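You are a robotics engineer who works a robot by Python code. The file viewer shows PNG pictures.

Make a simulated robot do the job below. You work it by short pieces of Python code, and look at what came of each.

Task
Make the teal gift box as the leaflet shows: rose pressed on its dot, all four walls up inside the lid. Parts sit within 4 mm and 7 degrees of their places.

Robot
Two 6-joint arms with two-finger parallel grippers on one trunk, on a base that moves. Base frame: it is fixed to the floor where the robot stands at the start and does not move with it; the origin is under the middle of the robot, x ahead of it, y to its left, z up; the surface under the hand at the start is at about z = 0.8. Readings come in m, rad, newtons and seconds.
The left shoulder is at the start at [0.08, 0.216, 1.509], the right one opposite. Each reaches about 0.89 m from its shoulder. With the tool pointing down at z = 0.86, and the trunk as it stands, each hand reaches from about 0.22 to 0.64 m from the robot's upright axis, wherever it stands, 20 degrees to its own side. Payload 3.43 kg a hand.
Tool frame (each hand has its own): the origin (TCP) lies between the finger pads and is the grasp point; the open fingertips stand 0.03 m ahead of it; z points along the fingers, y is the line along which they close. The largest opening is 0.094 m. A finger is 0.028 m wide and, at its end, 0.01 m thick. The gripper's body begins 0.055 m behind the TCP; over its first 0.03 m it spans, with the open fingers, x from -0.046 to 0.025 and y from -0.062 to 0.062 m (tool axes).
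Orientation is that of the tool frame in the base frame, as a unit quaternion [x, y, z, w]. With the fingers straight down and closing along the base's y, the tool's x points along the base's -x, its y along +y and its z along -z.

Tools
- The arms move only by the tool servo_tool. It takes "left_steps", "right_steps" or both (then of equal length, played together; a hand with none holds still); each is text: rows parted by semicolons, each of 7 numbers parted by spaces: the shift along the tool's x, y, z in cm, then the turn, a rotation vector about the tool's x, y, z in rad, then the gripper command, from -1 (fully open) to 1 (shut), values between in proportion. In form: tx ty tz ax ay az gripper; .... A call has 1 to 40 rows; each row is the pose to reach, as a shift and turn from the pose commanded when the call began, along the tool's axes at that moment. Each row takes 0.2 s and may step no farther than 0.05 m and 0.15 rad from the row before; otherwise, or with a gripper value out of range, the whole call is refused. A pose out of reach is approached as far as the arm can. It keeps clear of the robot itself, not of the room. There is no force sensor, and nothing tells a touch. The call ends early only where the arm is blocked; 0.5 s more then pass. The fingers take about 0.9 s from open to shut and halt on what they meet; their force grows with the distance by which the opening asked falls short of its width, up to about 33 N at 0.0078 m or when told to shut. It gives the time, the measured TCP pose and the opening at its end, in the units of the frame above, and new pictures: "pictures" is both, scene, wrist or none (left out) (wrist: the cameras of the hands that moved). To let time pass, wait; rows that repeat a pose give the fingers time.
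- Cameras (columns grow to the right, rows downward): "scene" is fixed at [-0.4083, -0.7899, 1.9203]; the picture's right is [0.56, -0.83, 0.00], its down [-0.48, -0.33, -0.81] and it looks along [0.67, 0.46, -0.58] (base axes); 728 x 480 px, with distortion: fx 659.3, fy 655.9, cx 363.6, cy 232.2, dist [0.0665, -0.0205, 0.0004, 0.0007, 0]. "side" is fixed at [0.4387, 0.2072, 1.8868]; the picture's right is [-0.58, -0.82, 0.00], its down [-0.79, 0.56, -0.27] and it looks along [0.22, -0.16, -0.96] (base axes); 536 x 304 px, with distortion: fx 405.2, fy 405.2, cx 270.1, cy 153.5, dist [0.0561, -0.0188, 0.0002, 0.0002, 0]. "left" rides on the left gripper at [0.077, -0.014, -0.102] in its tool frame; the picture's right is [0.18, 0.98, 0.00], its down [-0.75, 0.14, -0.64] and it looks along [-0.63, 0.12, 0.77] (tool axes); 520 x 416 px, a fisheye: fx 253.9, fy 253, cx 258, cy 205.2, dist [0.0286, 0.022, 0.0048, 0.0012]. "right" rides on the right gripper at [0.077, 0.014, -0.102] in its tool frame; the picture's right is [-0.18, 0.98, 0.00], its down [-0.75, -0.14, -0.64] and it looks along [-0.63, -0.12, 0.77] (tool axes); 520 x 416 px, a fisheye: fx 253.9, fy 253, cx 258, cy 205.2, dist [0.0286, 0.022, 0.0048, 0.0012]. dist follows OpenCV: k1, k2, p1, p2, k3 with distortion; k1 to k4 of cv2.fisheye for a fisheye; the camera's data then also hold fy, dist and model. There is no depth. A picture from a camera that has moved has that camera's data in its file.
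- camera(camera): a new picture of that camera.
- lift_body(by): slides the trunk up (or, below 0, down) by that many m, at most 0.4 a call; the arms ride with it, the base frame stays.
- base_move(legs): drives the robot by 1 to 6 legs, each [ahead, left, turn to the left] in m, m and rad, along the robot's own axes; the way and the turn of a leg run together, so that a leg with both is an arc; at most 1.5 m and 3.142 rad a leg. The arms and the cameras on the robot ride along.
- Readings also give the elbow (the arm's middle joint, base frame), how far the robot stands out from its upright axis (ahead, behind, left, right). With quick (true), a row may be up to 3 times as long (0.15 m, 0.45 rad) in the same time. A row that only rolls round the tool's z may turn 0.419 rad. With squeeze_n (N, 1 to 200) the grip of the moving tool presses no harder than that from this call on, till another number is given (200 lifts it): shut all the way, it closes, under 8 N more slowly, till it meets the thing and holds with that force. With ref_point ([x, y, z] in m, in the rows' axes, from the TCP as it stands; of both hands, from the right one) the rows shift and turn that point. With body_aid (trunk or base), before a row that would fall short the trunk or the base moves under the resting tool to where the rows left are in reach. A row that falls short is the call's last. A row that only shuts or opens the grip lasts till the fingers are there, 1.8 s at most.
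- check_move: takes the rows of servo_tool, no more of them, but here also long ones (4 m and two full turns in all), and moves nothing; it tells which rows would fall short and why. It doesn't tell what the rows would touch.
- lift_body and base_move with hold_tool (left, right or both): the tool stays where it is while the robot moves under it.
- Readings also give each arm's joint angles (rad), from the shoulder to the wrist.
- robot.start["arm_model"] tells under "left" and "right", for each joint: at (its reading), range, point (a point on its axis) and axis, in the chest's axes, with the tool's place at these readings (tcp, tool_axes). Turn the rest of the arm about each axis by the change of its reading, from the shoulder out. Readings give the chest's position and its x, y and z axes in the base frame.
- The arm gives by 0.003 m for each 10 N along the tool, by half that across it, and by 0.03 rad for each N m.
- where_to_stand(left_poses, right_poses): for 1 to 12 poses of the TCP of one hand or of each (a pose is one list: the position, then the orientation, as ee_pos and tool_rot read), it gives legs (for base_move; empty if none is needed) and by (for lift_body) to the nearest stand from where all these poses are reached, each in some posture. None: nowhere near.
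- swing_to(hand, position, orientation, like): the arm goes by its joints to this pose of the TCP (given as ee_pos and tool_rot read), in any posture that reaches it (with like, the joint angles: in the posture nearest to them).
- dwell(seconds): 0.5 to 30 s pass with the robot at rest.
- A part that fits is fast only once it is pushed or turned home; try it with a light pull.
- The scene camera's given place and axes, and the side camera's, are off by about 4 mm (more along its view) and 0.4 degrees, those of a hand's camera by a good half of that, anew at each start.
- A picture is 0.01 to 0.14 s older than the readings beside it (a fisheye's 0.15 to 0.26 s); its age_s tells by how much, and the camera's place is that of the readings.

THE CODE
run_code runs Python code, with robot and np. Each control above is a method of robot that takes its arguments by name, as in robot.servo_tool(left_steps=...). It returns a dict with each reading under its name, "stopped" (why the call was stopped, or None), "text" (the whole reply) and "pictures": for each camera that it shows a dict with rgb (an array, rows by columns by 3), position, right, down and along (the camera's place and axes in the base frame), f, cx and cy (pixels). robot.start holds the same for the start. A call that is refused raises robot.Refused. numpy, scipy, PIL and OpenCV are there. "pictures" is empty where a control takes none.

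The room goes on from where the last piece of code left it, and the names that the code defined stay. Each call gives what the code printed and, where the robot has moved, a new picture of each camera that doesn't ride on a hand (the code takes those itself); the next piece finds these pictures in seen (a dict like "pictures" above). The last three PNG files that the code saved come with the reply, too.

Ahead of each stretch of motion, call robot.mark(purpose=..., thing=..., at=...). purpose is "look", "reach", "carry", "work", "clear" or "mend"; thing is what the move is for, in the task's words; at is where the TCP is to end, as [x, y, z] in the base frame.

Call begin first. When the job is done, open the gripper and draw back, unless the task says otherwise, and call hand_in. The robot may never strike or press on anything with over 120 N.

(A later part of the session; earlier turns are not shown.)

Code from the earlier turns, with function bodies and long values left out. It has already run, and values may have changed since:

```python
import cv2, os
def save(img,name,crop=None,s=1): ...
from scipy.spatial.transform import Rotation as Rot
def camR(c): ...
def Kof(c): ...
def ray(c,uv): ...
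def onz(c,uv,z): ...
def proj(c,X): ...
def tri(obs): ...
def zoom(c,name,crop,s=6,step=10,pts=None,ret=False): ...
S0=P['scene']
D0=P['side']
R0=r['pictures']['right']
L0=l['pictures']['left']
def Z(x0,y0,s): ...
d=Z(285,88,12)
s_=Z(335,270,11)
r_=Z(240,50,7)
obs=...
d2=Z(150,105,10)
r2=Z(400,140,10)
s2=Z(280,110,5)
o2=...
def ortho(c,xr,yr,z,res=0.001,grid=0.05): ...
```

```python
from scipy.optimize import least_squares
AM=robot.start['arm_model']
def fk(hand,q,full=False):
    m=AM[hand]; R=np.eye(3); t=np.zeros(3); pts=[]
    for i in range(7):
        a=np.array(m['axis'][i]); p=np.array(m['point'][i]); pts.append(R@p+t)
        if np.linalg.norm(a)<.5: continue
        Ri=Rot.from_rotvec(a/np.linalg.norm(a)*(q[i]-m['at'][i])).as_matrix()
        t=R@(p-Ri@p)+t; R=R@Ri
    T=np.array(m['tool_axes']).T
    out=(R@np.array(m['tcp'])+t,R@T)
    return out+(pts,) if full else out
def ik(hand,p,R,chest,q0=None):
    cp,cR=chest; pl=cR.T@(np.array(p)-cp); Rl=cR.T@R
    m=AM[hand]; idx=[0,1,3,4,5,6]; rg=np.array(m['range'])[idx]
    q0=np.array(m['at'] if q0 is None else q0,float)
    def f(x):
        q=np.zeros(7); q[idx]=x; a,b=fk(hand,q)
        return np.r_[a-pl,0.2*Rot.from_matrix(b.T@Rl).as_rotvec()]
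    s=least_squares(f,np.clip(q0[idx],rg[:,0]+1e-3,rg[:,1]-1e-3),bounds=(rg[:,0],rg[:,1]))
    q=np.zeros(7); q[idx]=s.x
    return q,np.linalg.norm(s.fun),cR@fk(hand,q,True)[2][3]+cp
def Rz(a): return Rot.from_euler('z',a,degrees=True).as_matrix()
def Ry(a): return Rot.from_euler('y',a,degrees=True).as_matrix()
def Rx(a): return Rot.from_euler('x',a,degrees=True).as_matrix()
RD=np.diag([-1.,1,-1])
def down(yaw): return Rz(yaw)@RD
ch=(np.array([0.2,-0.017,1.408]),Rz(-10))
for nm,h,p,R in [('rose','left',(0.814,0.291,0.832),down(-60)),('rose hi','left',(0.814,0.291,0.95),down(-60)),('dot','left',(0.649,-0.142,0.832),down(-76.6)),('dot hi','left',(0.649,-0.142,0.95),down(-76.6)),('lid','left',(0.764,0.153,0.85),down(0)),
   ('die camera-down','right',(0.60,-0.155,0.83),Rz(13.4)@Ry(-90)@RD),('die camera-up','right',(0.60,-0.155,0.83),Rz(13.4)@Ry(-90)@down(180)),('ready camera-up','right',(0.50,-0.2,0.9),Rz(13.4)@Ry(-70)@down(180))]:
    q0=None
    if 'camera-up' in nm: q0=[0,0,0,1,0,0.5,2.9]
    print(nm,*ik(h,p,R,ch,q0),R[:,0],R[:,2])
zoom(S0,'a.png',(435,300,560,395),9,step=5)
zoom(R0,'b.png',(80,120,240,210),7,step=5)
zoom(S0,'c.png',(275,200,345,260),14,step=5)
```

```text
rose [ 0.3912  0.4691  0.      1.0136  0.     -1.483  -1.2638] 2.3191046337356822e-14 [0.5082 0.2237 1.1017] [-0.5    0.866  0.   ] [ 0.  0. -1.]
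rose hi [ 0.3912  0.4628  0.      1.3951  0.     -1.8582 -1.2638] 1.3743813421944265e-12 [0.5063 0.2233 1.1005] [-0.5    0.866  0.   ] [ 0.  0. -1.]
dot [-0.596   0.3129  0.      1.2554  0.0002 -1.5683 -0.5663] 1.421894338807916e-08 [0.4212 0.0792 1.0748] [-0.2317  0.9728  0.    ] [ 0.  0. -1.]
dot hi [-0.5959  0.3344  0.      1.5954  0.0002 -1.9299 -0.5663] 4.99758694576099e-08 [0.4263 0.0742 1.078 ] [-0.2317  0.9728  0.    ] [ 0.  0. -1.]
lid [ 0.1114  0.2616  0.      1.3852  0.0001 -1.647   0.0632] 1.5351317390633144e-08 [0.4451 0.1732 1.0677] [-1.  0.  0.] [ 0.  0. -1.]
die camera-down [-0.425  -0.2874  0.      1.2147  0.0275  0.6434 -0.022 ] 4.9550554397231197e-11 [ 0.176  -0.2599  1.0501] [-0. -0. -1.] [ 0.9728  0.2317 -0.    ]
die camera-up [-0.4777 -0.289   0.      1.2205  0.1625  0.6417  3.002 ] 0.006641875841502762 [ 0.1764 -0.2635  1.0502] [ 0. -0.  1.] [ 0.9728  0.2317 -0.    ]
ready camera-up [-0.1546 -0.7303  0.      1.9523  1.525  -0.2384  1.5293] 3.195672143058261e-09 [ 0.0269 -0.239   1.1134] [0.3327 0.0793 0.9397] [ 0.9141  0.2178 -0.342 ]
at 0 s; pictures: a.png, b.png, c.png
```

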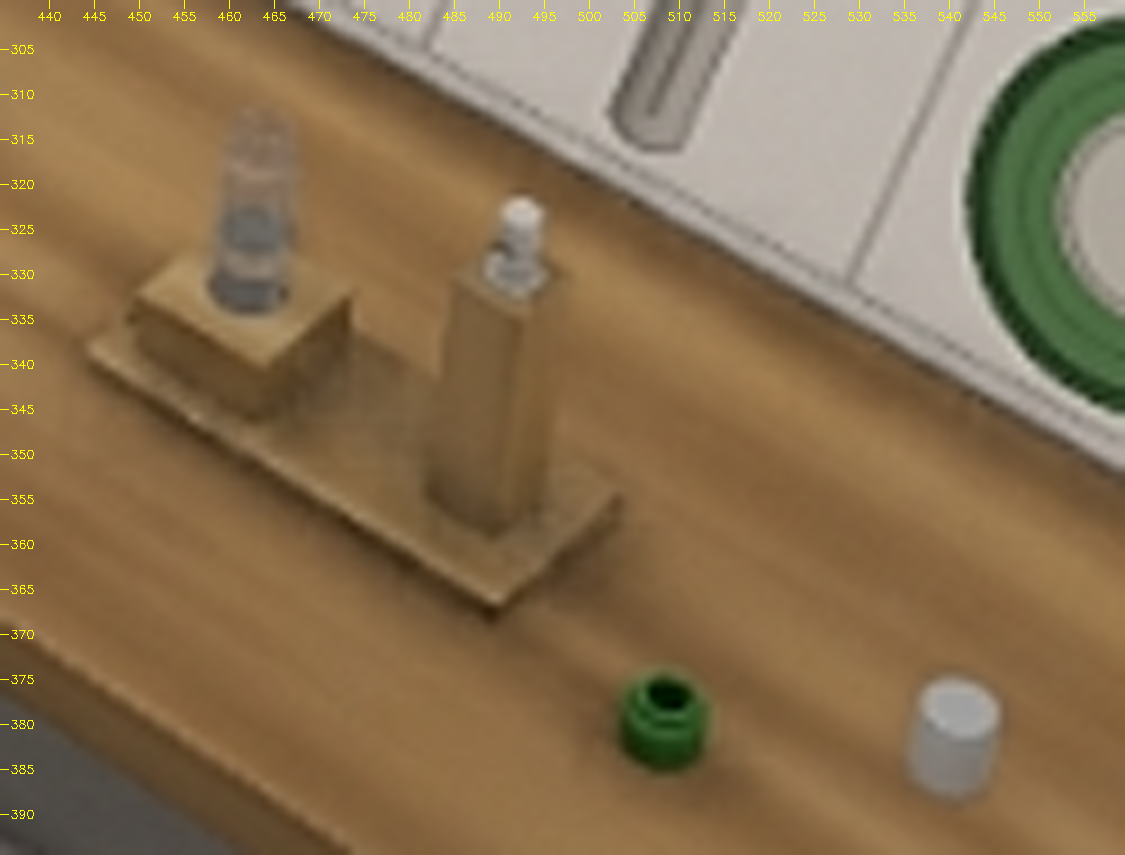

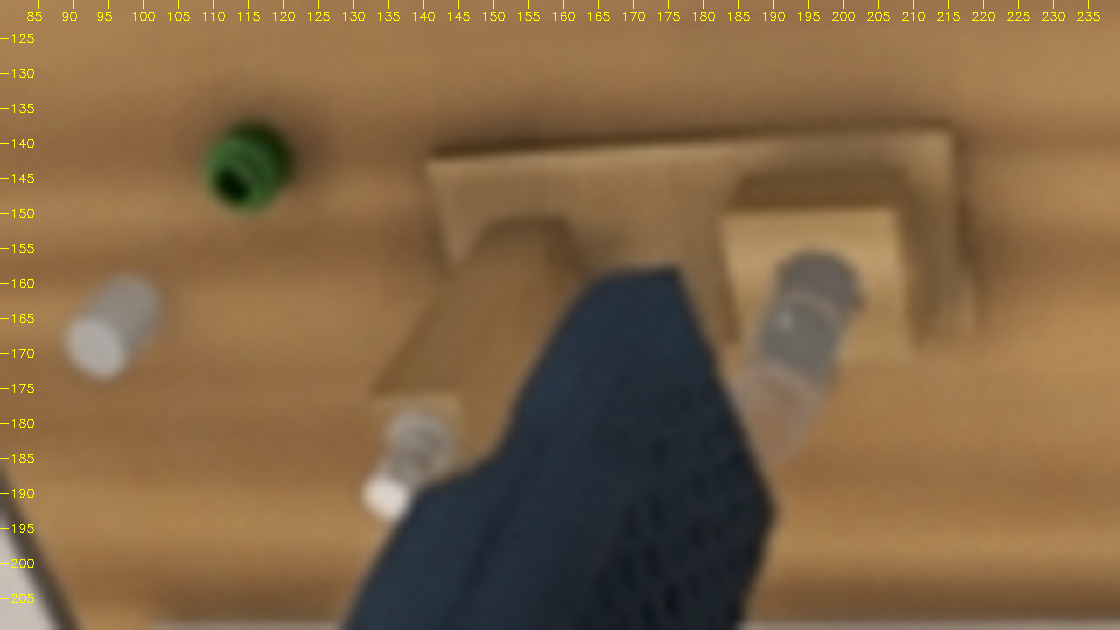

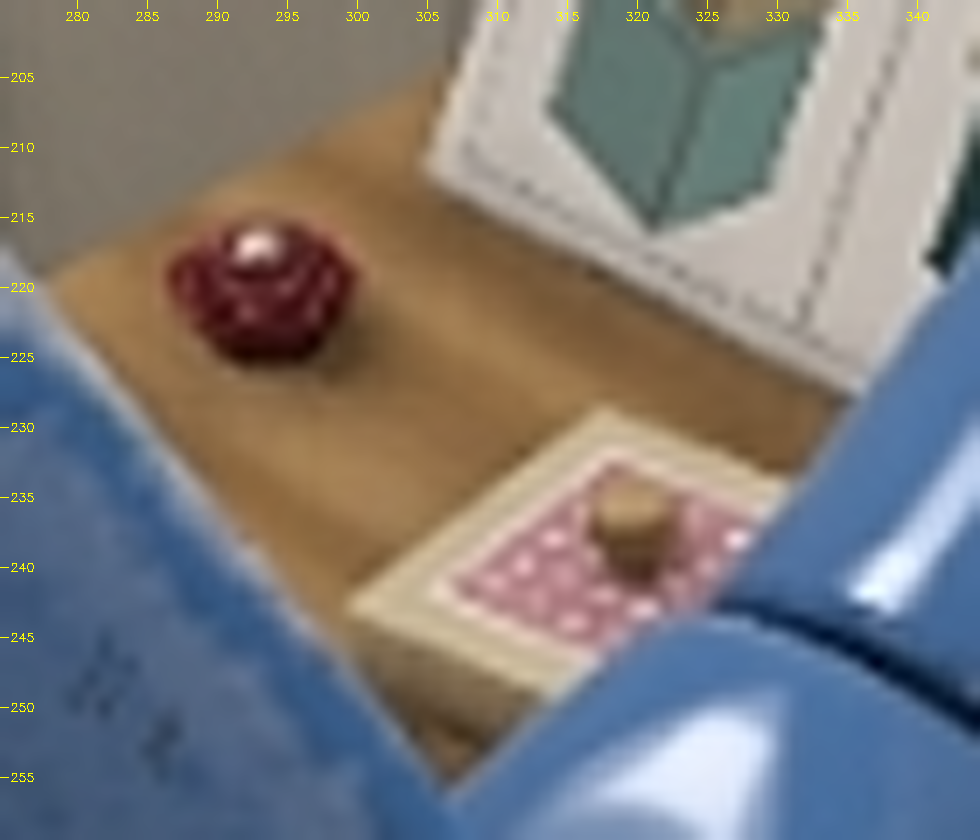

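```python
def pose(rd,h): return np.array(rd[h+'_ee_pos'],float),Rot.from_quat(rd[h+'_tool_rot']).as_matrix()
def toolcam(c,p,R):
    d=dict(c); d['position']=R.T@(np.array(c['position'])-p)
    for k in ('right','down','along'): d[k]=R.T@np.array(c[k])
    return d
LT=toolcam(L0,*pose(robot.start,'left')); RT=toolcam(R0,*pose(robot.start,'right'))
print({k:LT[k] for k in ('position','right','down','along')})
print({k:RT[k] for k in ('position','right','down','along')})
pts=[]
for sy in (-1,1):
  for z in (0.03,0.02,0.01,0,-0.01,-0.02,-0.03,-0.04,-0.05):
    for x,y in ((0.014,0.047),(-0.014,0.047),(0.014,0.057),(0.014,0.062)):
        pts.append((x,sy*y,z))
uv=proj(LT,pts)
zoom(L0,'a.png',(55,120,205,300),6,pts=uv)
zoom(L0,'b.png',(310,140,450,320),6,pts=uv)
zoom(S0,'c.png',(360,190,440,285),11,step=5)
rs=Z(435,300,9); rr=Z(80,120,7)
print('pump top',*tri([(S0,rs(521,212)),(R0,rr(386,495))]))
print('leaflet top-left',*tri([(S0,(335.7,117.8)),(D0,(94.6,62.3))]))
print('leaflet low-left',*tri([(S0,(304.5,211.5)),(D0,(153.5,152.3))]))
```

```text
{'position': array([ 0.0764, -0.0165, -0.1021]), 'right': array([0.1842, 0.9829, 0.0001]), 'down': array([-0.7533,  0.1412, -0.6423]), 'along': array([-0.6314,  0.1182,  0.7665])}
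{'position': array([ 0.0751,  0.0152, -0.1025]), 'right': array([-0.1836,  0.983 , -0.0012]), 'down': array([-0.7528, -0.1413, -0.6428]), 'along': array([-0.6321, -0.1172,  0.766 ])}
pump top [ 0.6369 -0.4236  0.9041] [array([ 0.6, -0.8]), array([ 0.2, -1.5])]
leaflet top-left [1.0189 0.2744 1.0623] [array([ 2.1, -1.3]), array([0.1, 3.3])]
leaflet low-left [0.8743 0.2962 0.7982] [array([ 1.6, -0.6]), array([-0.1,  1.8])]
at 0 s; pictures: a.png, b.png, c.png
```

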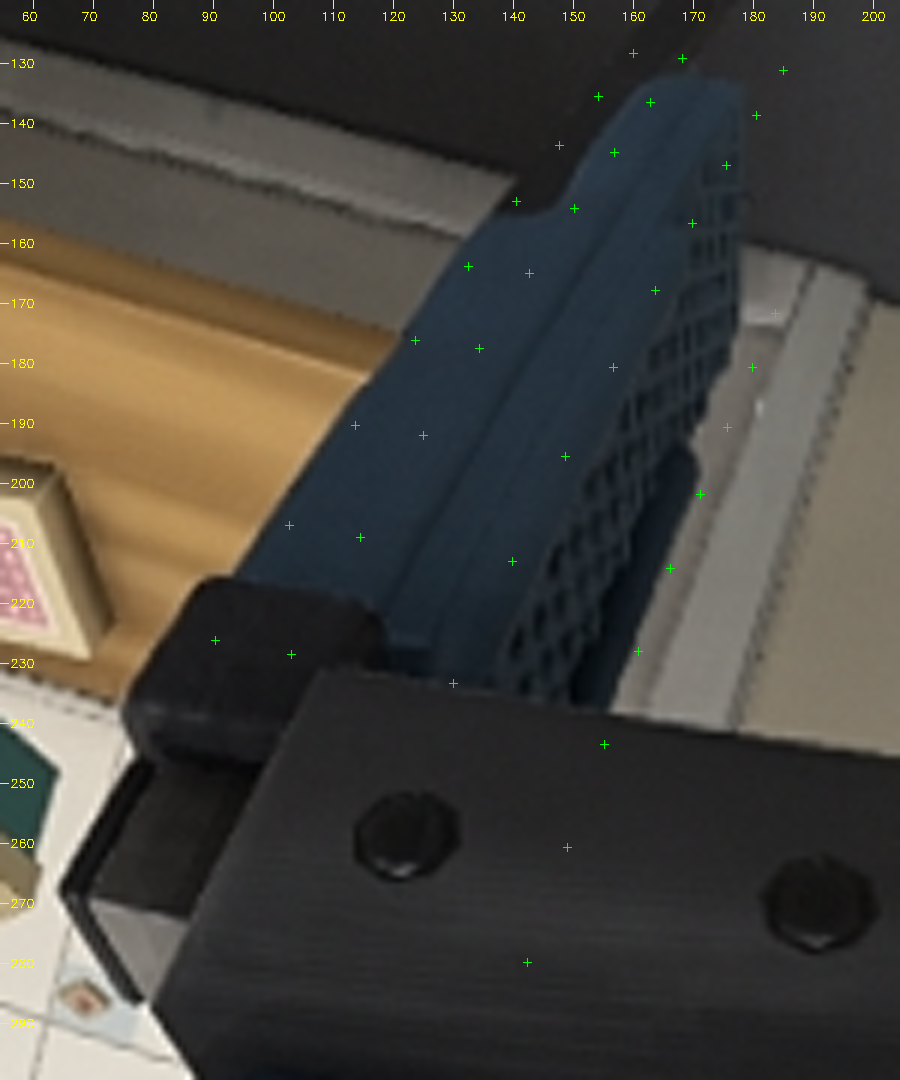

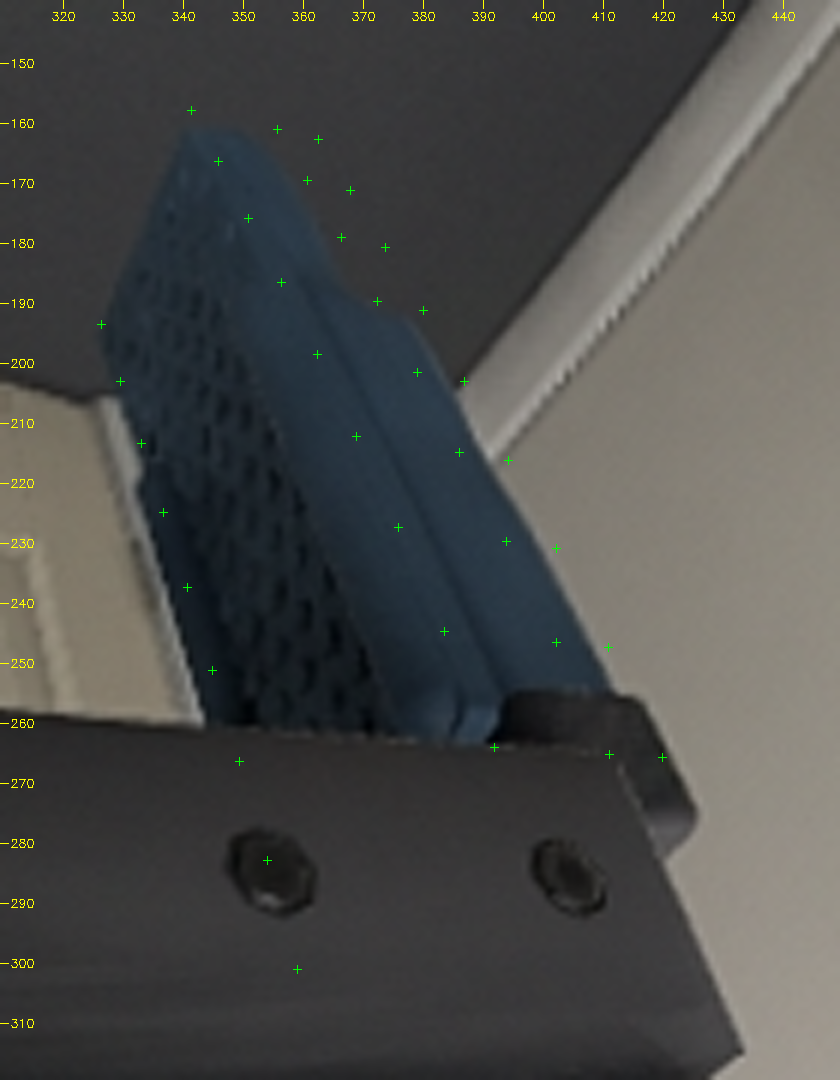

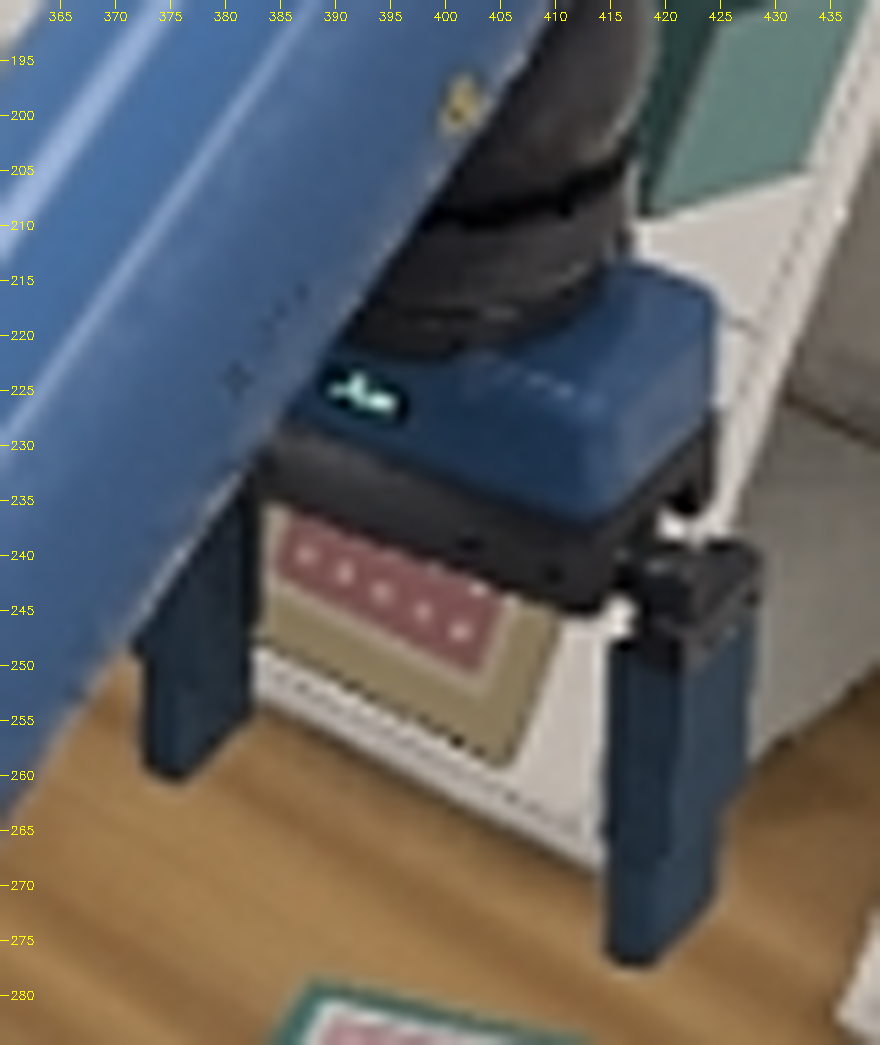

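```python
from scipy.spatial.transform import Slerp
def dieR(head,tilt=0): return Rz(head)@Ry(-90+tilt)@down(180)
def pathik(hand,poses,ch,q0,n=8,show=True):
    q=np.array(q0,float)
    for (p0,Ra),(p1,Rb) in zip(poses[:-1],poses[1:]):
        sl=Slerp([0,1],Rot.from_matrix([Ra,Rb]))
        for t in np.linspace(0,1,n+1)[1:]:
            p=np.array(p0)*(1-t)+np.array(p1)*t
            q,e,el=ik(hand,p,sl(t).as_matrix(),ch,q)
            if show: print(np.round(p,3),np.round(q,2),round(e,4),np.round(el,2))
        print('--')
    return q
C0=np.array([0.649,-0.142,0.797])
ch=(np.array([0.2,-0.017,1.408]),Rz(-10))
ps,Rs=fk('right',AM['right']['at']); ps=ch[1]@ps+ch[0]; Rs=ch[1]@Rs
hd=45; U=Rz(hd)@[1,0,0]
pathik('right',[(ps,Rs),(C0-U*0.19+[0,0,0.09],dieR(hd)),(C0-U*0.055+[0,0,0.055],dieR(hd)),(C0-U*0.015+[0,0,0.045],dieR(hd,10))],ch,AM['right']['at'],6)
ps,Rs=fk('left',AM['left']['at']); ps=ch[1]@ps+ch[0]; Rs=ch[1]@Rs
pathik('left',[(ps,Rs),((0.814,0.291,0.92),down(-50)),((0.814,0.291,0.83),down(-50)),((0.70,0.2,0.95),down(-60)),((0.649,-0.142,0.92),down(-76)),((0.649,-0.142,0.92),down(-135)),((0.649,-0.142,0.96),down(-135))],ch,AM['left']['at'],3)
```

```text
[ 0.671 -0.33   0.959] [ 0.15  0.32  0.    1.6   0.31 -2.01  0.25] 0.0107 [ 0.38 -0.29  1.08]
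[ 0.64  -0.319  0.945] [ 0.27  0.24  0.    1.58  0.61 -2.01  0.52] 0.0092 [ 0.35 -0.3   1.07]
[ 0.609 -0.308  0.93 ] [ 0.4   0.15  0.    1.54  0.89 -1.99  0.74] 0.0 [ 0.32 -0.29  1.06]
[ 0.577 -0.298  0.916] [ 0.52  0.03  0.    1.5   1.12 -1.9   0.91] 0.0 [ 0.28 -0.27  1.05]
[ 0.546 -0.287  0.901] [ 0.65 -0.11  0.    1.46  1.33 -1.81  1.04] 0.0 [ 0.24 -0.24  1.04]
[ 0.515 -0.276  0.887] [ 0.77 -0.26  0.    1.42  1.51 -1.72  1.15] 0.0 [ 0.21 -0.2   1.05]
--
[ 0.531 -0.26   0.881] [ 0.67 -0.25  0.    1.39  1.55 -1.62  1.14] 0.0 [ 0.2  -0.2   1.05]
[ 0.546 -0.245  0.875] [ 0.56 -0.25  0.    1.36  1.59 -1.53  1.12] 0.0 [ 0.2  -0.21  1.05]
[ 0.562 -0.229  0.87 ] [ 0.46 -0.23  0.    1.33  1.64 -1.44  1.09] 0.0 [ 0.2  -0.22  1.05]
[ 0.578 -0.213  0.864] [ 0.36 -0.21  0.    1.29  1.69 -1.35  1.07] 0.0 [ 0.21 -0.22  1.05]
[ 0.594 -0.197  0.858] [ 0.27 -0.18  0.    1.24  1.74 -1.27  1.04] 0.0 [ 0.22 -0.23  1.05]
[ 0.61  -0.181  0.852] [ 0.18 -0.15  0.    1.19  1.8  -1.2   1.  ] 0.0 [ 0.23 -0.24  1.04]
--
[ 0.615 -0.176  0.85 ] [ 0.15 -0.15  0.    1.21  1.78 -1.16  1.02] 0.0 [ 0.23 -0.24  1.04]
[ 0.62  -0.171  0.849] [ 0.13 -0.15  0.    1.22  1.76 -1.12  1.05] 0.0 [ 0.23 -0.24  1.04]
[ 0.624 -0.167  0.847] [ 0.1  -0.15  0.    1.24  1.74 -1.08  1.07] 0.0 [ 0.23 -0.24  1.04]
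[ 0.629 -0.162  0.845] [ 0.08 -0.14  0.    1.25  1.71 -1.04  1.1 ] 0.0 [ 0.23 -0.24  1.04]
[ 0.634 -0.157  0.844] [ 0.05 -0.14  0.    1.26  1.68 -1.01  1.13] 0.0 [ 0.23 -0.24  1.04]
[ 0.638 -0.153  0.842] [ 0.03 -0.14  0.    1.28  1.65 -0.97  1.17] 0.0 [ 0.23 -0.24  1.04]
--
[0.759 0.42  0.96 ] [ 0.67  0.45  0.    1.45  0.   -1.9  -0.9 ] 0.0 [0.48 0.27 1.1 ]
[0.786 0.355 0.94 ] [ 0.53  0.43  0.    1.41  0.   -1.84 -0.99] 0.0 [0.49 0.25 1.09]
[0.814 0.291 0.92 ] [ 0.39  0.45  0.    1.32  0.   -1.77 -1.09] 0.0 [0.5  0.22 1.1 ]
--
[0.814 0.291 0.89 ] [ 0.39  0.45  0.    1.23  0.   -1.68 -1.09] 0.0 [0.5  0.22 1.1 ]
[0.814 0.291 0.86 ] [ 0.39  0.45  0.    1.13  0.   -1.58 -1.09] 0.0 [0.5  0.22 1.1 ]
[0.814 0.291 0.83 ] [ 0.39  0.47  0.    1.    0.   -1.48 -1.09] 0.0 [0.51 0.22 1.1 ]
--
[0.776 0.261 0.87 ] [ 0.35  0.31  0.    1.37  0.   -1.69 -1.1 ] 0.0 [0.46 0.21 1.07]
[0.738 0.23  0.91 ] [ 0.29  0.2   0.    1.65  0.   -1.86 -1.1 ] 0.0 [0.42 0.19 1.06]
[0.7  0.2  0.95] [ 0.22  0.12  0.    1.89  0.   -2.01 -1.1 ] 0.0007 [0.4  0.19 1.05]
--
[0.683 0.086 0.94 ] [-0.08  0.1   0.    1.88  0.   -1.98 -0.89] 0.0 [0.39 0.16 1.05]
[ 0.666 -0.028  0.93 ] [-0.36  0.17  0.    1.76  0.   -1.93 -0.69] 0.0 [0.4  0.13 1.06]
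[ 0.649 -0.142  0.92 ] [-0.6   0.32  0.    1.52  0.   -1.84 -0.56] 0.0 [0.42 0.08 1.08]
--
[ 0.649 -0.142  0.92 ] [-0.6   0.32  0.    1.52  0.   -1.84 -0.9 ] 0.0 [0.42 0.08 1.08]
[ 0.649 -0.142  0.92 ] [-0.6   0.32  0.    1.52  0.   -1.84 -1.24] 0.0 [0.42 0.08 1.08]
[ 0.649 -0.142  0.92 ] [-0.6   0.32  0.    1.52  0.   -1.84 -1.59] 0.0 [0.42 0.08 1.08]
--
[ 0.649 -0.142  0.933] [-0.6   0.32  0.    1.56  0.   -1.88 -1.59] 0.0 [0.42 0.08 1.08]
[ 0.649 -0.142  0.947] [-0.6   0.33  0.    1.59  0.   -1.92 -1.59] 0.0 [0.43 0.07 1.08]
[ 0.649 -0.142  0.96 ] [-0.6   0.34  0.    1.62  0.   -1.96 -1.59] 0.0 [0.43 0.07 1.08]
--
at 0 s; pictures: none, as the robot has not moved
```

```python
robot.mark(purpose='reach',thing='rose',at=[0.814,0.291,0.832])
r1=robot.lift_body(by=-0.08); print(r1['stopped'])
r2=robot.base_move(legs=[[0.20,0.0,-0.175]]); print(r2['text'])
L1=robot.camera(camera='left')['pictures']['left']; R1=robot.camera(camera='right')['pictures']['right']
save(L1['rgb'],'l.png',s=2); save(R1['rgb'],'r.png',s=2)
```

```text
None
time: 4.5
left_ee_pos: [0.7311, 0.482, 0.9998]
left_tool_rot: [0.089, 0.996, -0.001, -0.001]
left_grip_width: 0.0937
left_joint angles: [0.803, 0.492, 0.0, 1.443, 0.0, -1.936, -0.803]
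left_elbow: [0.4783, 0.3007, 1.1253]
right_ee_pos: [0.6995, -0.3421, 0.9937]
right_tool_rot: [0.09, 0.996, 0.001, -0.001]
right_grip_width: 0.0941
right_joint angles: [0.033, 0.372, 0.0, 1.614, 0.0, -1.986, -0.033]
right_elbow: [0.3974, -0.2762, 1.107]
trunk travel left (down, up): [-0.76, 0.08]
robot x, y, heading: [0.1984, -0.0178, -0.18]
stands out: [0.598, 0.383, 0.648, 0.326]
chest position: [0.1977, -0.0183, 1.4281]
chest axes: [[0.9842, -0.1768, -0.0012], [0.1768, 0.9842, -0.0001], [0.0012, -0.0001, 1.0]]
at 4 s; pictures: scene, side, l.png, r.png
```

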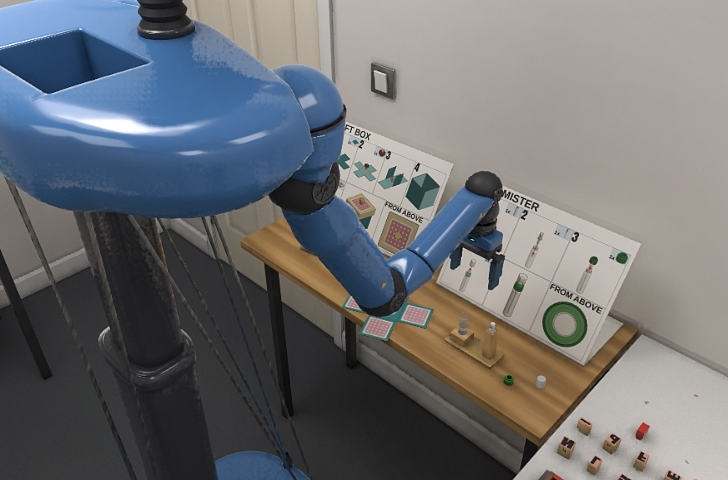

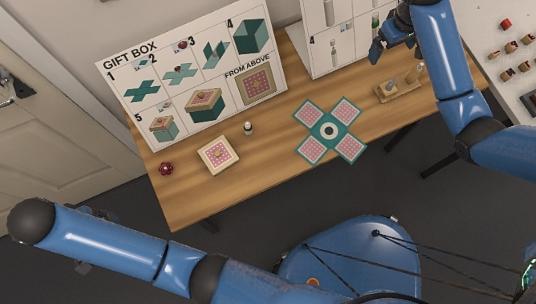

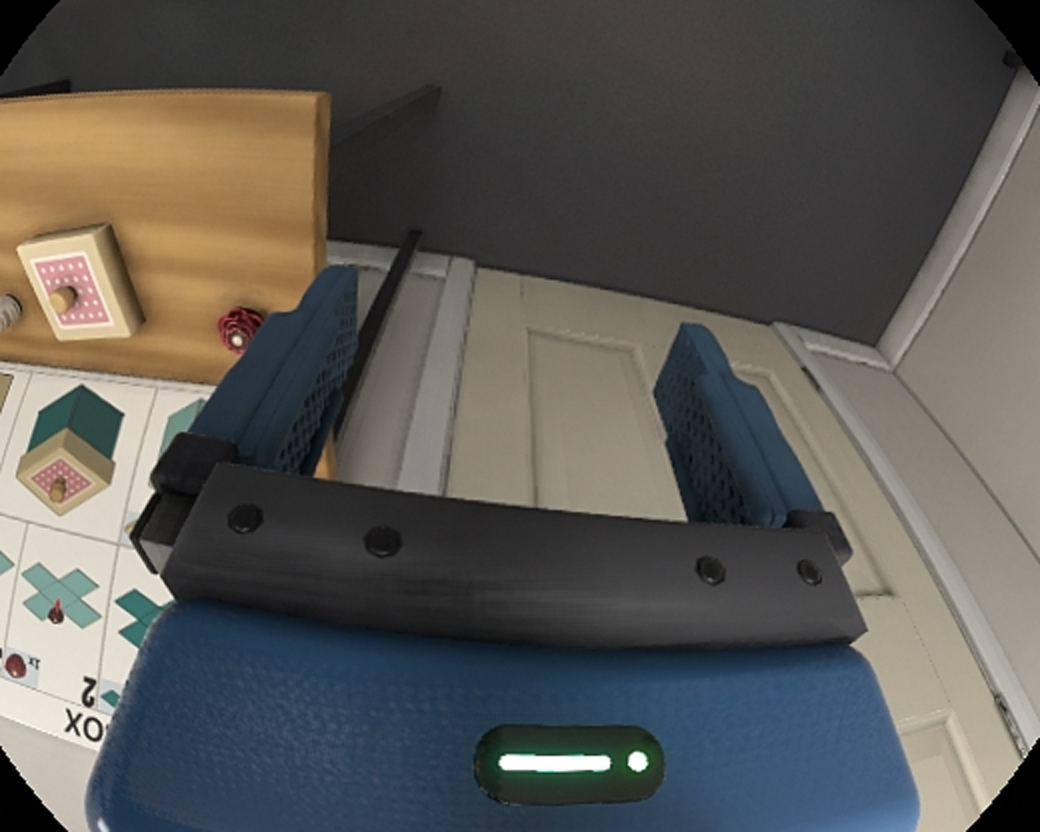

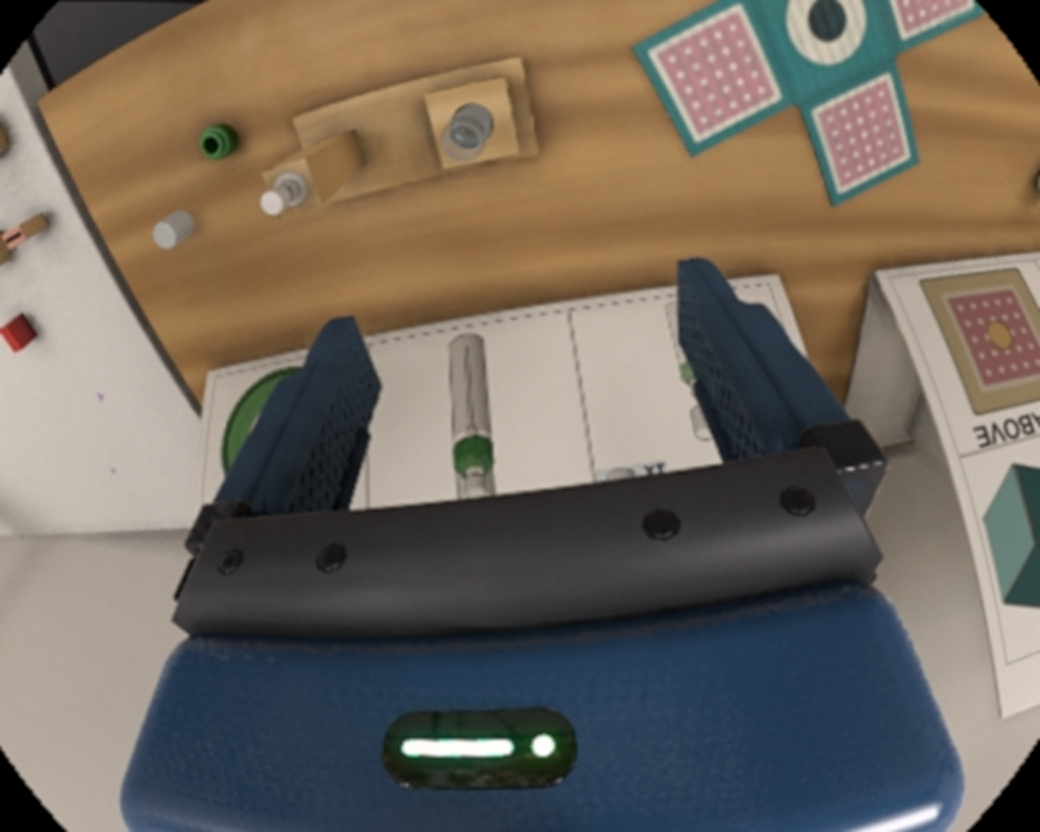

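```python
from scipy.interpolate import PchipInterpolator
def chest(rd): return np.array(rd['chest position']),np.array(rd['chest axes']).T
last=r2
print(chest(last)[1])
def G(w): return float(np.clip(1-2*w/0.094,-1,1))
cmd={}
for h in ('left','right'):
    p,R=pose(last,h); cmd[h]=[p,R,-1.0]
def smooth(t): return t*t*(3-2*t)
def path(h,wps,n,ease=True,start=None):
    """wps: list of (t in 0..1, p, R, g); returns n world rows"""
    p0,Ra,g0=start if start is not None else cmd[h]
    ts=[0]+[w[0] for w in wps]; ps=[p0]+[np.array(w[1],float) for w in wps]; Rs=[Ra]+[w[2] for w in wps]; gs=[g0]+[w[3] for w in wps]
    f=PchipInterpolator(ts,np.array(ps)); sl=Slerp(ts,Rot.from_matrix(Rs))
    out=[]
    for t in np.linspace(0,1,n+1)[1:]:
        s=(0.5*t+0.5*smooth(t)) if ease else t
        s=min(s,1.0)
        out.append((f(s),sl(s).as_matrix(),float(np.interp(s,ts,gs))))
    return out
def rows(h,pl):
    p0,Ra,_=cmd[h]; o=[]
    for p,R,g in pl:
        o.append(' '.join('%.4f'%x for x in np.r_[100*Ra.T@(p-p0),Rot.from_matrix(Ra.T@R).as_rotvec(),g]))
    return '; '.join(o)
def steps(h,pl):
    a=[tuple(cmd[h])]+pl
    return max(np.linalg.norm(x[0]-y[0]) for x,y in zip(a[:-1],a[1:])),max(Rot.from_matrix(x[1].T@y[1]).magnitude() for x,y in zip(a[:-1],a[1:]))
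def fkw(rd,h):
    cp,cR=chest(rd); p,R=fk(h,rd[h+'_joint angles']); return cR@p+cp,cR@R
def go(left=None,right=None,**kw):
    global last
    a={}
    if left is not None: a['left_steps']=rows('left',left)
    if right is not None: a['right_steps']=rows('right',right)
    rd=robot.servo_tool(**a,**kw); last=rd
    print('t',rd['time'],'stopped',rd['stopped'])
    if rd['stopped']: print(rd['text'])
    for h,pl in (('left',left),('right',right)):
        if pl is None: continue
        if not rd['stopped']: cmd[h]=[np.array(pl[-1][0]),pl[-1][1],pl[-1][2]]
        p,R=pose(rd,h)
        print(h,'cmd',cmd[h][0],'read',p,'rot err',Rot.from_matrix(R@cmd[h][1].T).as_rotvec(),'w',rd[h+'_grip_width'])
    return rd
def chk(left=None,right=None):
    a={}
    if left is not None: a['left_steps']=rows('left',left); print('L step',steps('left',left))
    if right is not None: a['right_steps']=rows('right',right); print('R step',steps('right',right))
    print(robot.check_move(**a)['text'])
def boxpts(lo,hi,d=0.006):
    g=[np.linspace(a,b,max(2,int(np.ceil((b-a)/d))+1)) for a,b in zip(lo,hi)]
    X=np.stack(np.meshgrid(*g,indexing='ij'),-1).reshape(-1,3)
    return X[((np.abs(X-lo)<1e-9)|(np.abs(X-hi)<1e-9)).any(1)]
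def handpts(h,w=0.094):
    sy=-1 if h=='left' else 1
    a=[boxpts((-.014,w/2,0.003),(.014,w/2+.010,.03)),boxpts((-.014,w/2,-.055),(.014,w/2+.015,.003))]
    a+= [x*[1,-1,1] for x in a]
    a+=[boxpts((-.046,-.062,-.085),(.025,.062,-.055)),boxpts((-.046,-.062,-.115),(.03,.062,-.085)),boxpts((-.045,-.045,-.25),(.045,.045,-.115),.012),boxpts((.03,sy*.014-.02,-.125),(.098,sy*.014+.02,-.085))]
    return np.vstack(a)
from scipy.spatial import cKDTree
rack=np.vstack([boxpts((0.61,-0.45,0.797),(0.685,-0.31,0.806)),boxpts((0.63,-0.37,0.797),(0.675,-0.32,0.83)),boxpts((0.64,-0.357,0.797),(0.665,-0.332,0.895)),boxpts((0.625,-0.437,0.797),(0.65,-0.41,0.906))])
TR=cKDTree(rack)
def clear(h,pl,tree):
    H=handpts(h); return np.array([tree.query(H@R.T+p)[0].min() for p,R,g in pl])
print('pearl',*tri([(D0,d2(153,632)),(L1,(117.7,170.0))]))
print('bottle top',*tri([(R1,(232.5,68)),(S0,rs(262,125))]))
ROSE=np.array([0.814,0.291,0.797])
pL=path('left',[(0.7,ROSE+[-0.012,0.02,0.125],down(-42),G(0.07)),(1,ROSE+[0,0,0.09],down(-50),G(0.064))],20)
pR=path('right',[(0.4,(0.59,-0.31,0.955),Slerp([0,1],Rot.from_matrix([cmd['right'][1],dieR(45)]))(0.33).as_matrix(),-1),(1,C0-U*0.19+[0,0,0.085],dieR(45),-1)],20)
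print(clear('right',pR,TR)); chk(pL,pR)
```

```text
[[ 0.9842  0.1768  0.0012]
 [-0.1768  0.9842 -0.0001]
 [-0.0012 -0.0001  1.    ]]
pearl [0.8155 0.2894 0.83  ] [array([-1.2, -0.9]), array([-1. , -2.6])]
bottle top [ 0.652  -0.3464  0.8788] [array([ 0.2, -0.2]), array([ 0.1, -0. ])]
[0.0582 0.0534 0.0473 0.0448 0.0401 0.0439 0.0547 0.0664 0.0664 0.0688 0.0692 0.0625 0.0544 0.0547 0.0594 0.0625 0.0676 0.0705 0.0722 0.0703]
L step (np.float64(0.01840116321706199), 0.04943698586017759)
R step (np.float64(0.01637823095969366), 0.172085744355876)
right hand would fall short: row 2, 3, 4, 5, 6, 7, 8, 9, 10, 11, 12 (row 2: joint 5 at its end (1 is at the shoulder); short by 0.007 m and 0.035 rad; another posture of the arm reaches the last pose; with body_aid the robot looks for a place from which the rows are in reach)
at 4 s; pictures: scene, side
```

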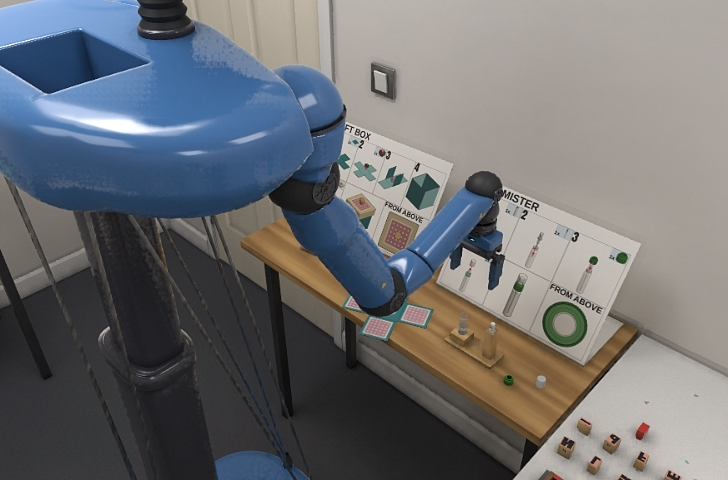

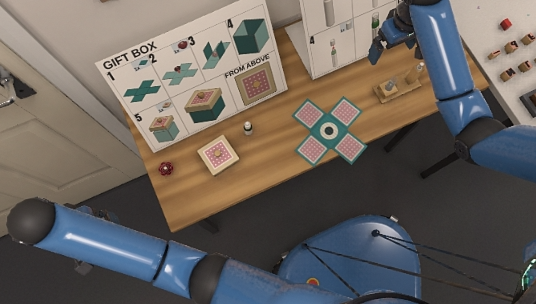

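```python
ch=chest(last)
q0=np.array(last['right_joint angles']); 
tgt=(C0-U*0.19+[0,0,0.085],dieR(45))
q1,e,_=ik('right',*tgt,ch,[0.77,-0.26,0,1.42,1.5,-1.72,1.15]); print(q1,e)
def jpath(h,q0,q1,n,pw,g,tgt):
    out=[]; a0=fk(h,q0); pa=ch[1]@a0[0]+ch[0]; Ra=ch[1]@a0[1]
    dp=cmd[h][0]-pa; dR=Rot.from_matrix(cmd[h][1]@Ra.T).as_rotvec()
    for t in np.linspace(0,1,n+1)[1:]:
        s=0.5*t+0.5*smooth(t)
        w=np.array([ (s**k if k>0 else 1-(1-s)**(-k)) for k in pw])
        p,R=fk(h,q0+(q1-q0)*w)
        out.append((ch[1]@p+ch[0]+dp*(1-s),Rot.from_rotvec(dR*(1-s)).as_matrix()@ch[1]@R,g))
    out[-1]=(np.array(tgt[0]),tgt[1],g)
    return out
N=22
pR=jpath('right',q0,q1,N,[1,-1.2,1,1.8,1,1,1],-1,tgt)
print(np.array([p for p,_,_ in pR])[::3]); print(clear('right',pR,TR))
ROSE=np.array([0.814,0.290,0.797])
pL=path('left',[(0.7,ROSE+[-0.012,0.02,0.13],down(-42),G(0.07)),(1,ROSE+[0,0,0.10],down(-50),G(0.064))],N)
chk(pL,pR)
```

```text
[ 0.7504 -0.2138  0.      1.2873  1.5028 -1.6965  1.0685] 8.157707079329885e-13
[[ 0.6929 -0.3421  0.9852]
 [ 0.664  -0.3386  0.952 ]
 [ 0.6256 -0.3267  0.9166]
 [ 0.586  -0.3066  0.8898]
 [ 0.5536 -0.2852  0.8767]
 [ 0.5322 -0.2713  0.875 ]
 [ 0.5199 -0.2691  0.8782]
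 [ 0.5146 -0.2764  0.882 ]]
[0.0529 0.0406 0.0298 0.022  0.0146 0.0146 0.028  0.0175 0.026  0.0297 0.0271 0.0246 0.0272 0.0392 0.0531 0.0609 0.0658 0.0693 0.0724 0.0717 0.0711
 0.0703]
L step (np.float64(0.016709556478531045), 0.04495834563122832)
R step (np.float64(0.0182452752544928), 0.14737242110866705)
every row is in reach
at 4 s; pictures: scene, side
```

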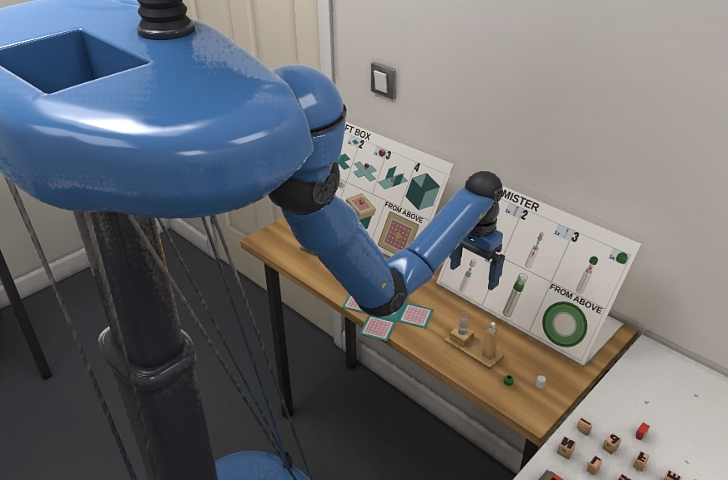

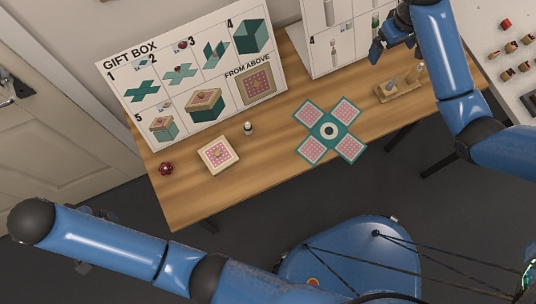

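```python
def jpath2(h,qs,ts,n,g,tgt):
    out=[]; a0=fk(h,qs[0]); pa=ch[1]@a0[0]+ch[0]; Ra=ch[1]@a0[1]
    dp=cmd[h][0]-pa; dR=Rot.from_matrix(cmd[h][1]@Ra.T).as_rotvec()
    f=PchipInterpolator(ts,np.array(qs))
    for t in np.linspace(0,1,n+1)[1:]:
        s=0.7*t+0.3*smooth(t)
        p,R=fk(h,f(s))
        out.append((ch[1]@p+ch[0]+dp*(1-s),Rot.from_rotvec(dR*(1-s)).as_matrix()@ch[1]@R,g))
    out[-1]=(np.array(tgt[0]),tgt[1],g)
    return out
qm=np.array([0.35,-0.10,0,1.70,0.7,-1.82,0.5])
pR=jpath2('right',[q0,qm,q1],[0,0.5,1],N,-1,tgt)
print(np.array([p for p,_,_ in pR])[::3]); print(clear('right',pR,TR)); chk(pL,pR)
```

```text
[[ 0.6849 -0.3393  0.9786]
 [ 0.6321 -0.3246  0.9312]
 [ 0.5771 -0.3002  0.8937]
 [ 0.5419 -0.2758  0.8805]
 [ 0.5333 -0.2641  0.888 ]
 [ 0.5243 -0.2575  0.8876]
 [ 0.5181 -0.2613  0.8847]
 [ 0.5146 -0.2764  0.882 ]]
[0.0457 0.0314 0.0212 0.0156 0.0344 0.032  0.045  0.0452 0.049  0.0526 0.0546 0.0551 0.0558 0.0579 0.0624 0.0695 0.0773 0.0776 0.0773 0.0776 0.0741
 0.0703]
L step (np.float64(0.016709556478531045), 0.04495834563122832)
R step (np.float64(0.025101838978256193), 0.1431593630552069)
every row is in reach
at 4 s; pictures: scene, side
```

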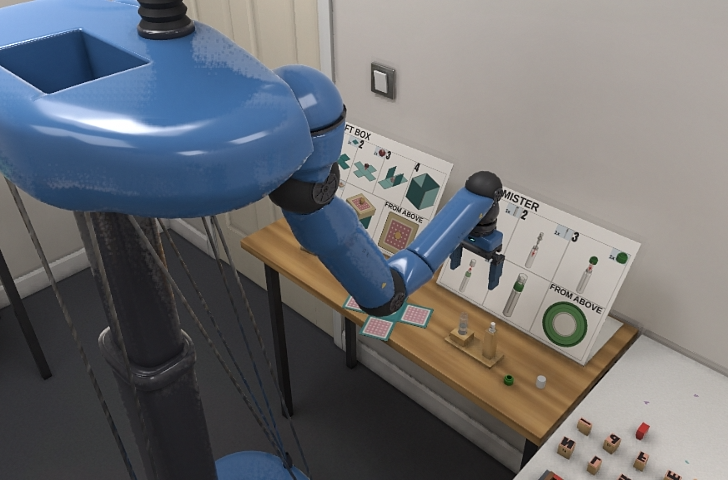

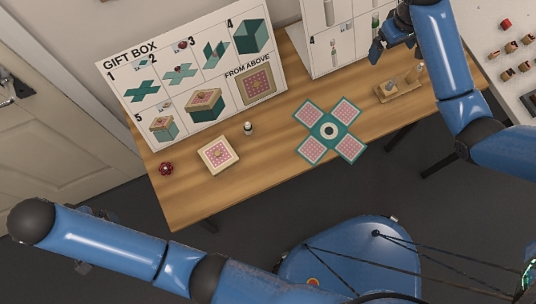

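```python
qm=np.array([0.28,0.0,0,1.90,0.6,-1.88,0.42])
N=24
pR=jpath2('right',[q0,qm,q1],[0,0.42,1],N,-1,tgt)
pL=path('left',[(0.7,ROSE+[-0.012,0.02,0.13],down(-42),G(0.07)),(1,ROSE+[0,0,0.10],down(-50),G(0.064))],N)
print(np.array([p for p,_,_ in pR])[::2]); print(clear('right',pR,TR)); chk(pL,pR)
```

```text
[[ 0.6911 -0.3395  0.9909]
 [ 0.6713 -0.3328  0.984 ]
 [ 0.6486 -0.324   0.9764]
 [ 0.6253 -0.3136  0.9689]
 [ 0.6047 -0.3028  0.9631]
 [ 0.5891 -0.2935  0.9598]
 [ 0.5744 -0.285   0.9535]
 [ 0.56   -0.2774  0.9435]
 [ 0.5471 -0.272   0.9314]
 [ 0.5359 -0.2696  0.9178]
 [ 0.5265 -0.2704  0.9035]
 [ 0.5183 -0.2739  0.889 ]]
[0.058  0.0528 0.0493 0.0458 0.0413 0.035  0.0343 0.039  0.0467 0.0558 0.0657 0.0771 0.0893 0.0932 0.0903 0.0854 0.0782 0.072  0.0715 0.0675 0.0669
 0.07   0.0719 0.0703]
L step (np.float64(0.015333011306987573), 0.0412227149130062)
R step (np.float64(0.013335301116674548), 0.14269126582820407)
every row is in reach
at 4 s; pictures: scene, side
```

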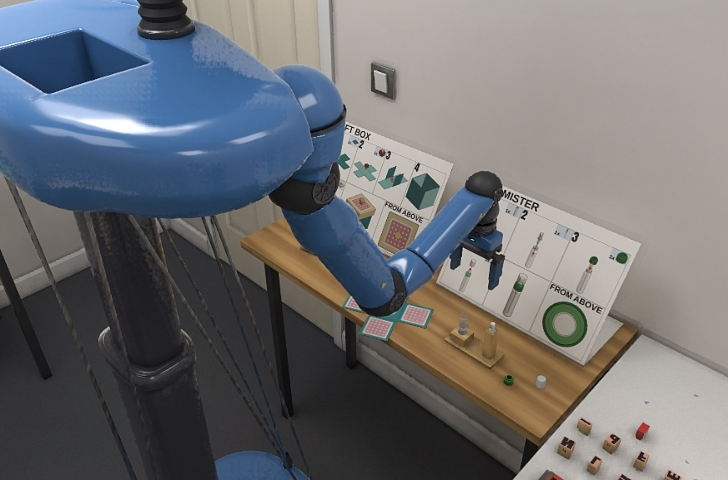

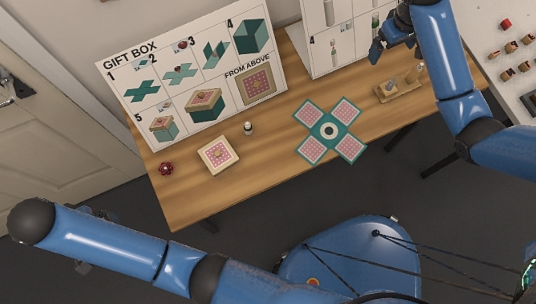

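```python
robot.mark(purpose='reach',thing='rose',at=[0.814,0.290,0.832])
rd1=r2
rd2=go(pL,pR)
def pics():
    return robot.camera(camera='left')['pictures']['left'],robot.camera(camera='right')['pictures']['right']
L2,R2=pics(); cmd2={h:list(cmd[h]) for h in cmd}
print(rd2['text'])
save(L2['rgb'],'l.png',s=2); save(R2['rgb'],'r.png',s=2)
```

```text
t 9.8 stopped None
left cmd [0.814 0.29  0.897] read [0.813  0.2896 0.8983] rot err [ 0.0036 -0.0017  0.0035] w 0.0643
right cmd [ 0.5146 -0.2764  0.882 ] read [ 0.5128 -0.2771  0.8812] rot err [-0.0034 -0.0029 -0.0031] w 0.0941
time: 9.8
left_ee_pos: [0.813, 0.2896, 0.8983]
left_tool_rot: [0.421, 0.907, 0.002, 0.0]
left_grip_width: 0.0643
left_joint angles: [0.393, 0.452, 0.0, 1.185, -0.002, -1.634, -1.086]
left_elbow: [0.4983, 0.2202, 1.1197]
right_ee_pos: [0.5128, -0.2771, 0.8812]
right_tool_rot: [0.653, 0.271, 0.654, -0.268]
right_grip_width: 0.0941
right_joint angles: [0.763, -0.209, 0.0, 1.279, 1.497, -1.705, 1.059]
right_elbow: [0.2158, -0.2121, 1.0651]
left joints allow a turn about the tool's z of: [1.92, -4.014]
right joints allow a turn about the tool's z of: [1.92, -4.014]
trunk travel left (down, up): [-0.76, 0.08]
robot x, y, heading: [0.1983, -0.0178, -0.18]
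stands out: [0.603, 0.383, 0.47, 0.429]
chest position: [0.1963, -0.0165, 1.4278]
chest axes: [[0.9843, -0.1767, -0.0002], [0.1767, 0.9843, -0.0001], [0.0002, 0.0001, 1.0]]
at 10 s; pictures: scene, side, l.png, r.png
```

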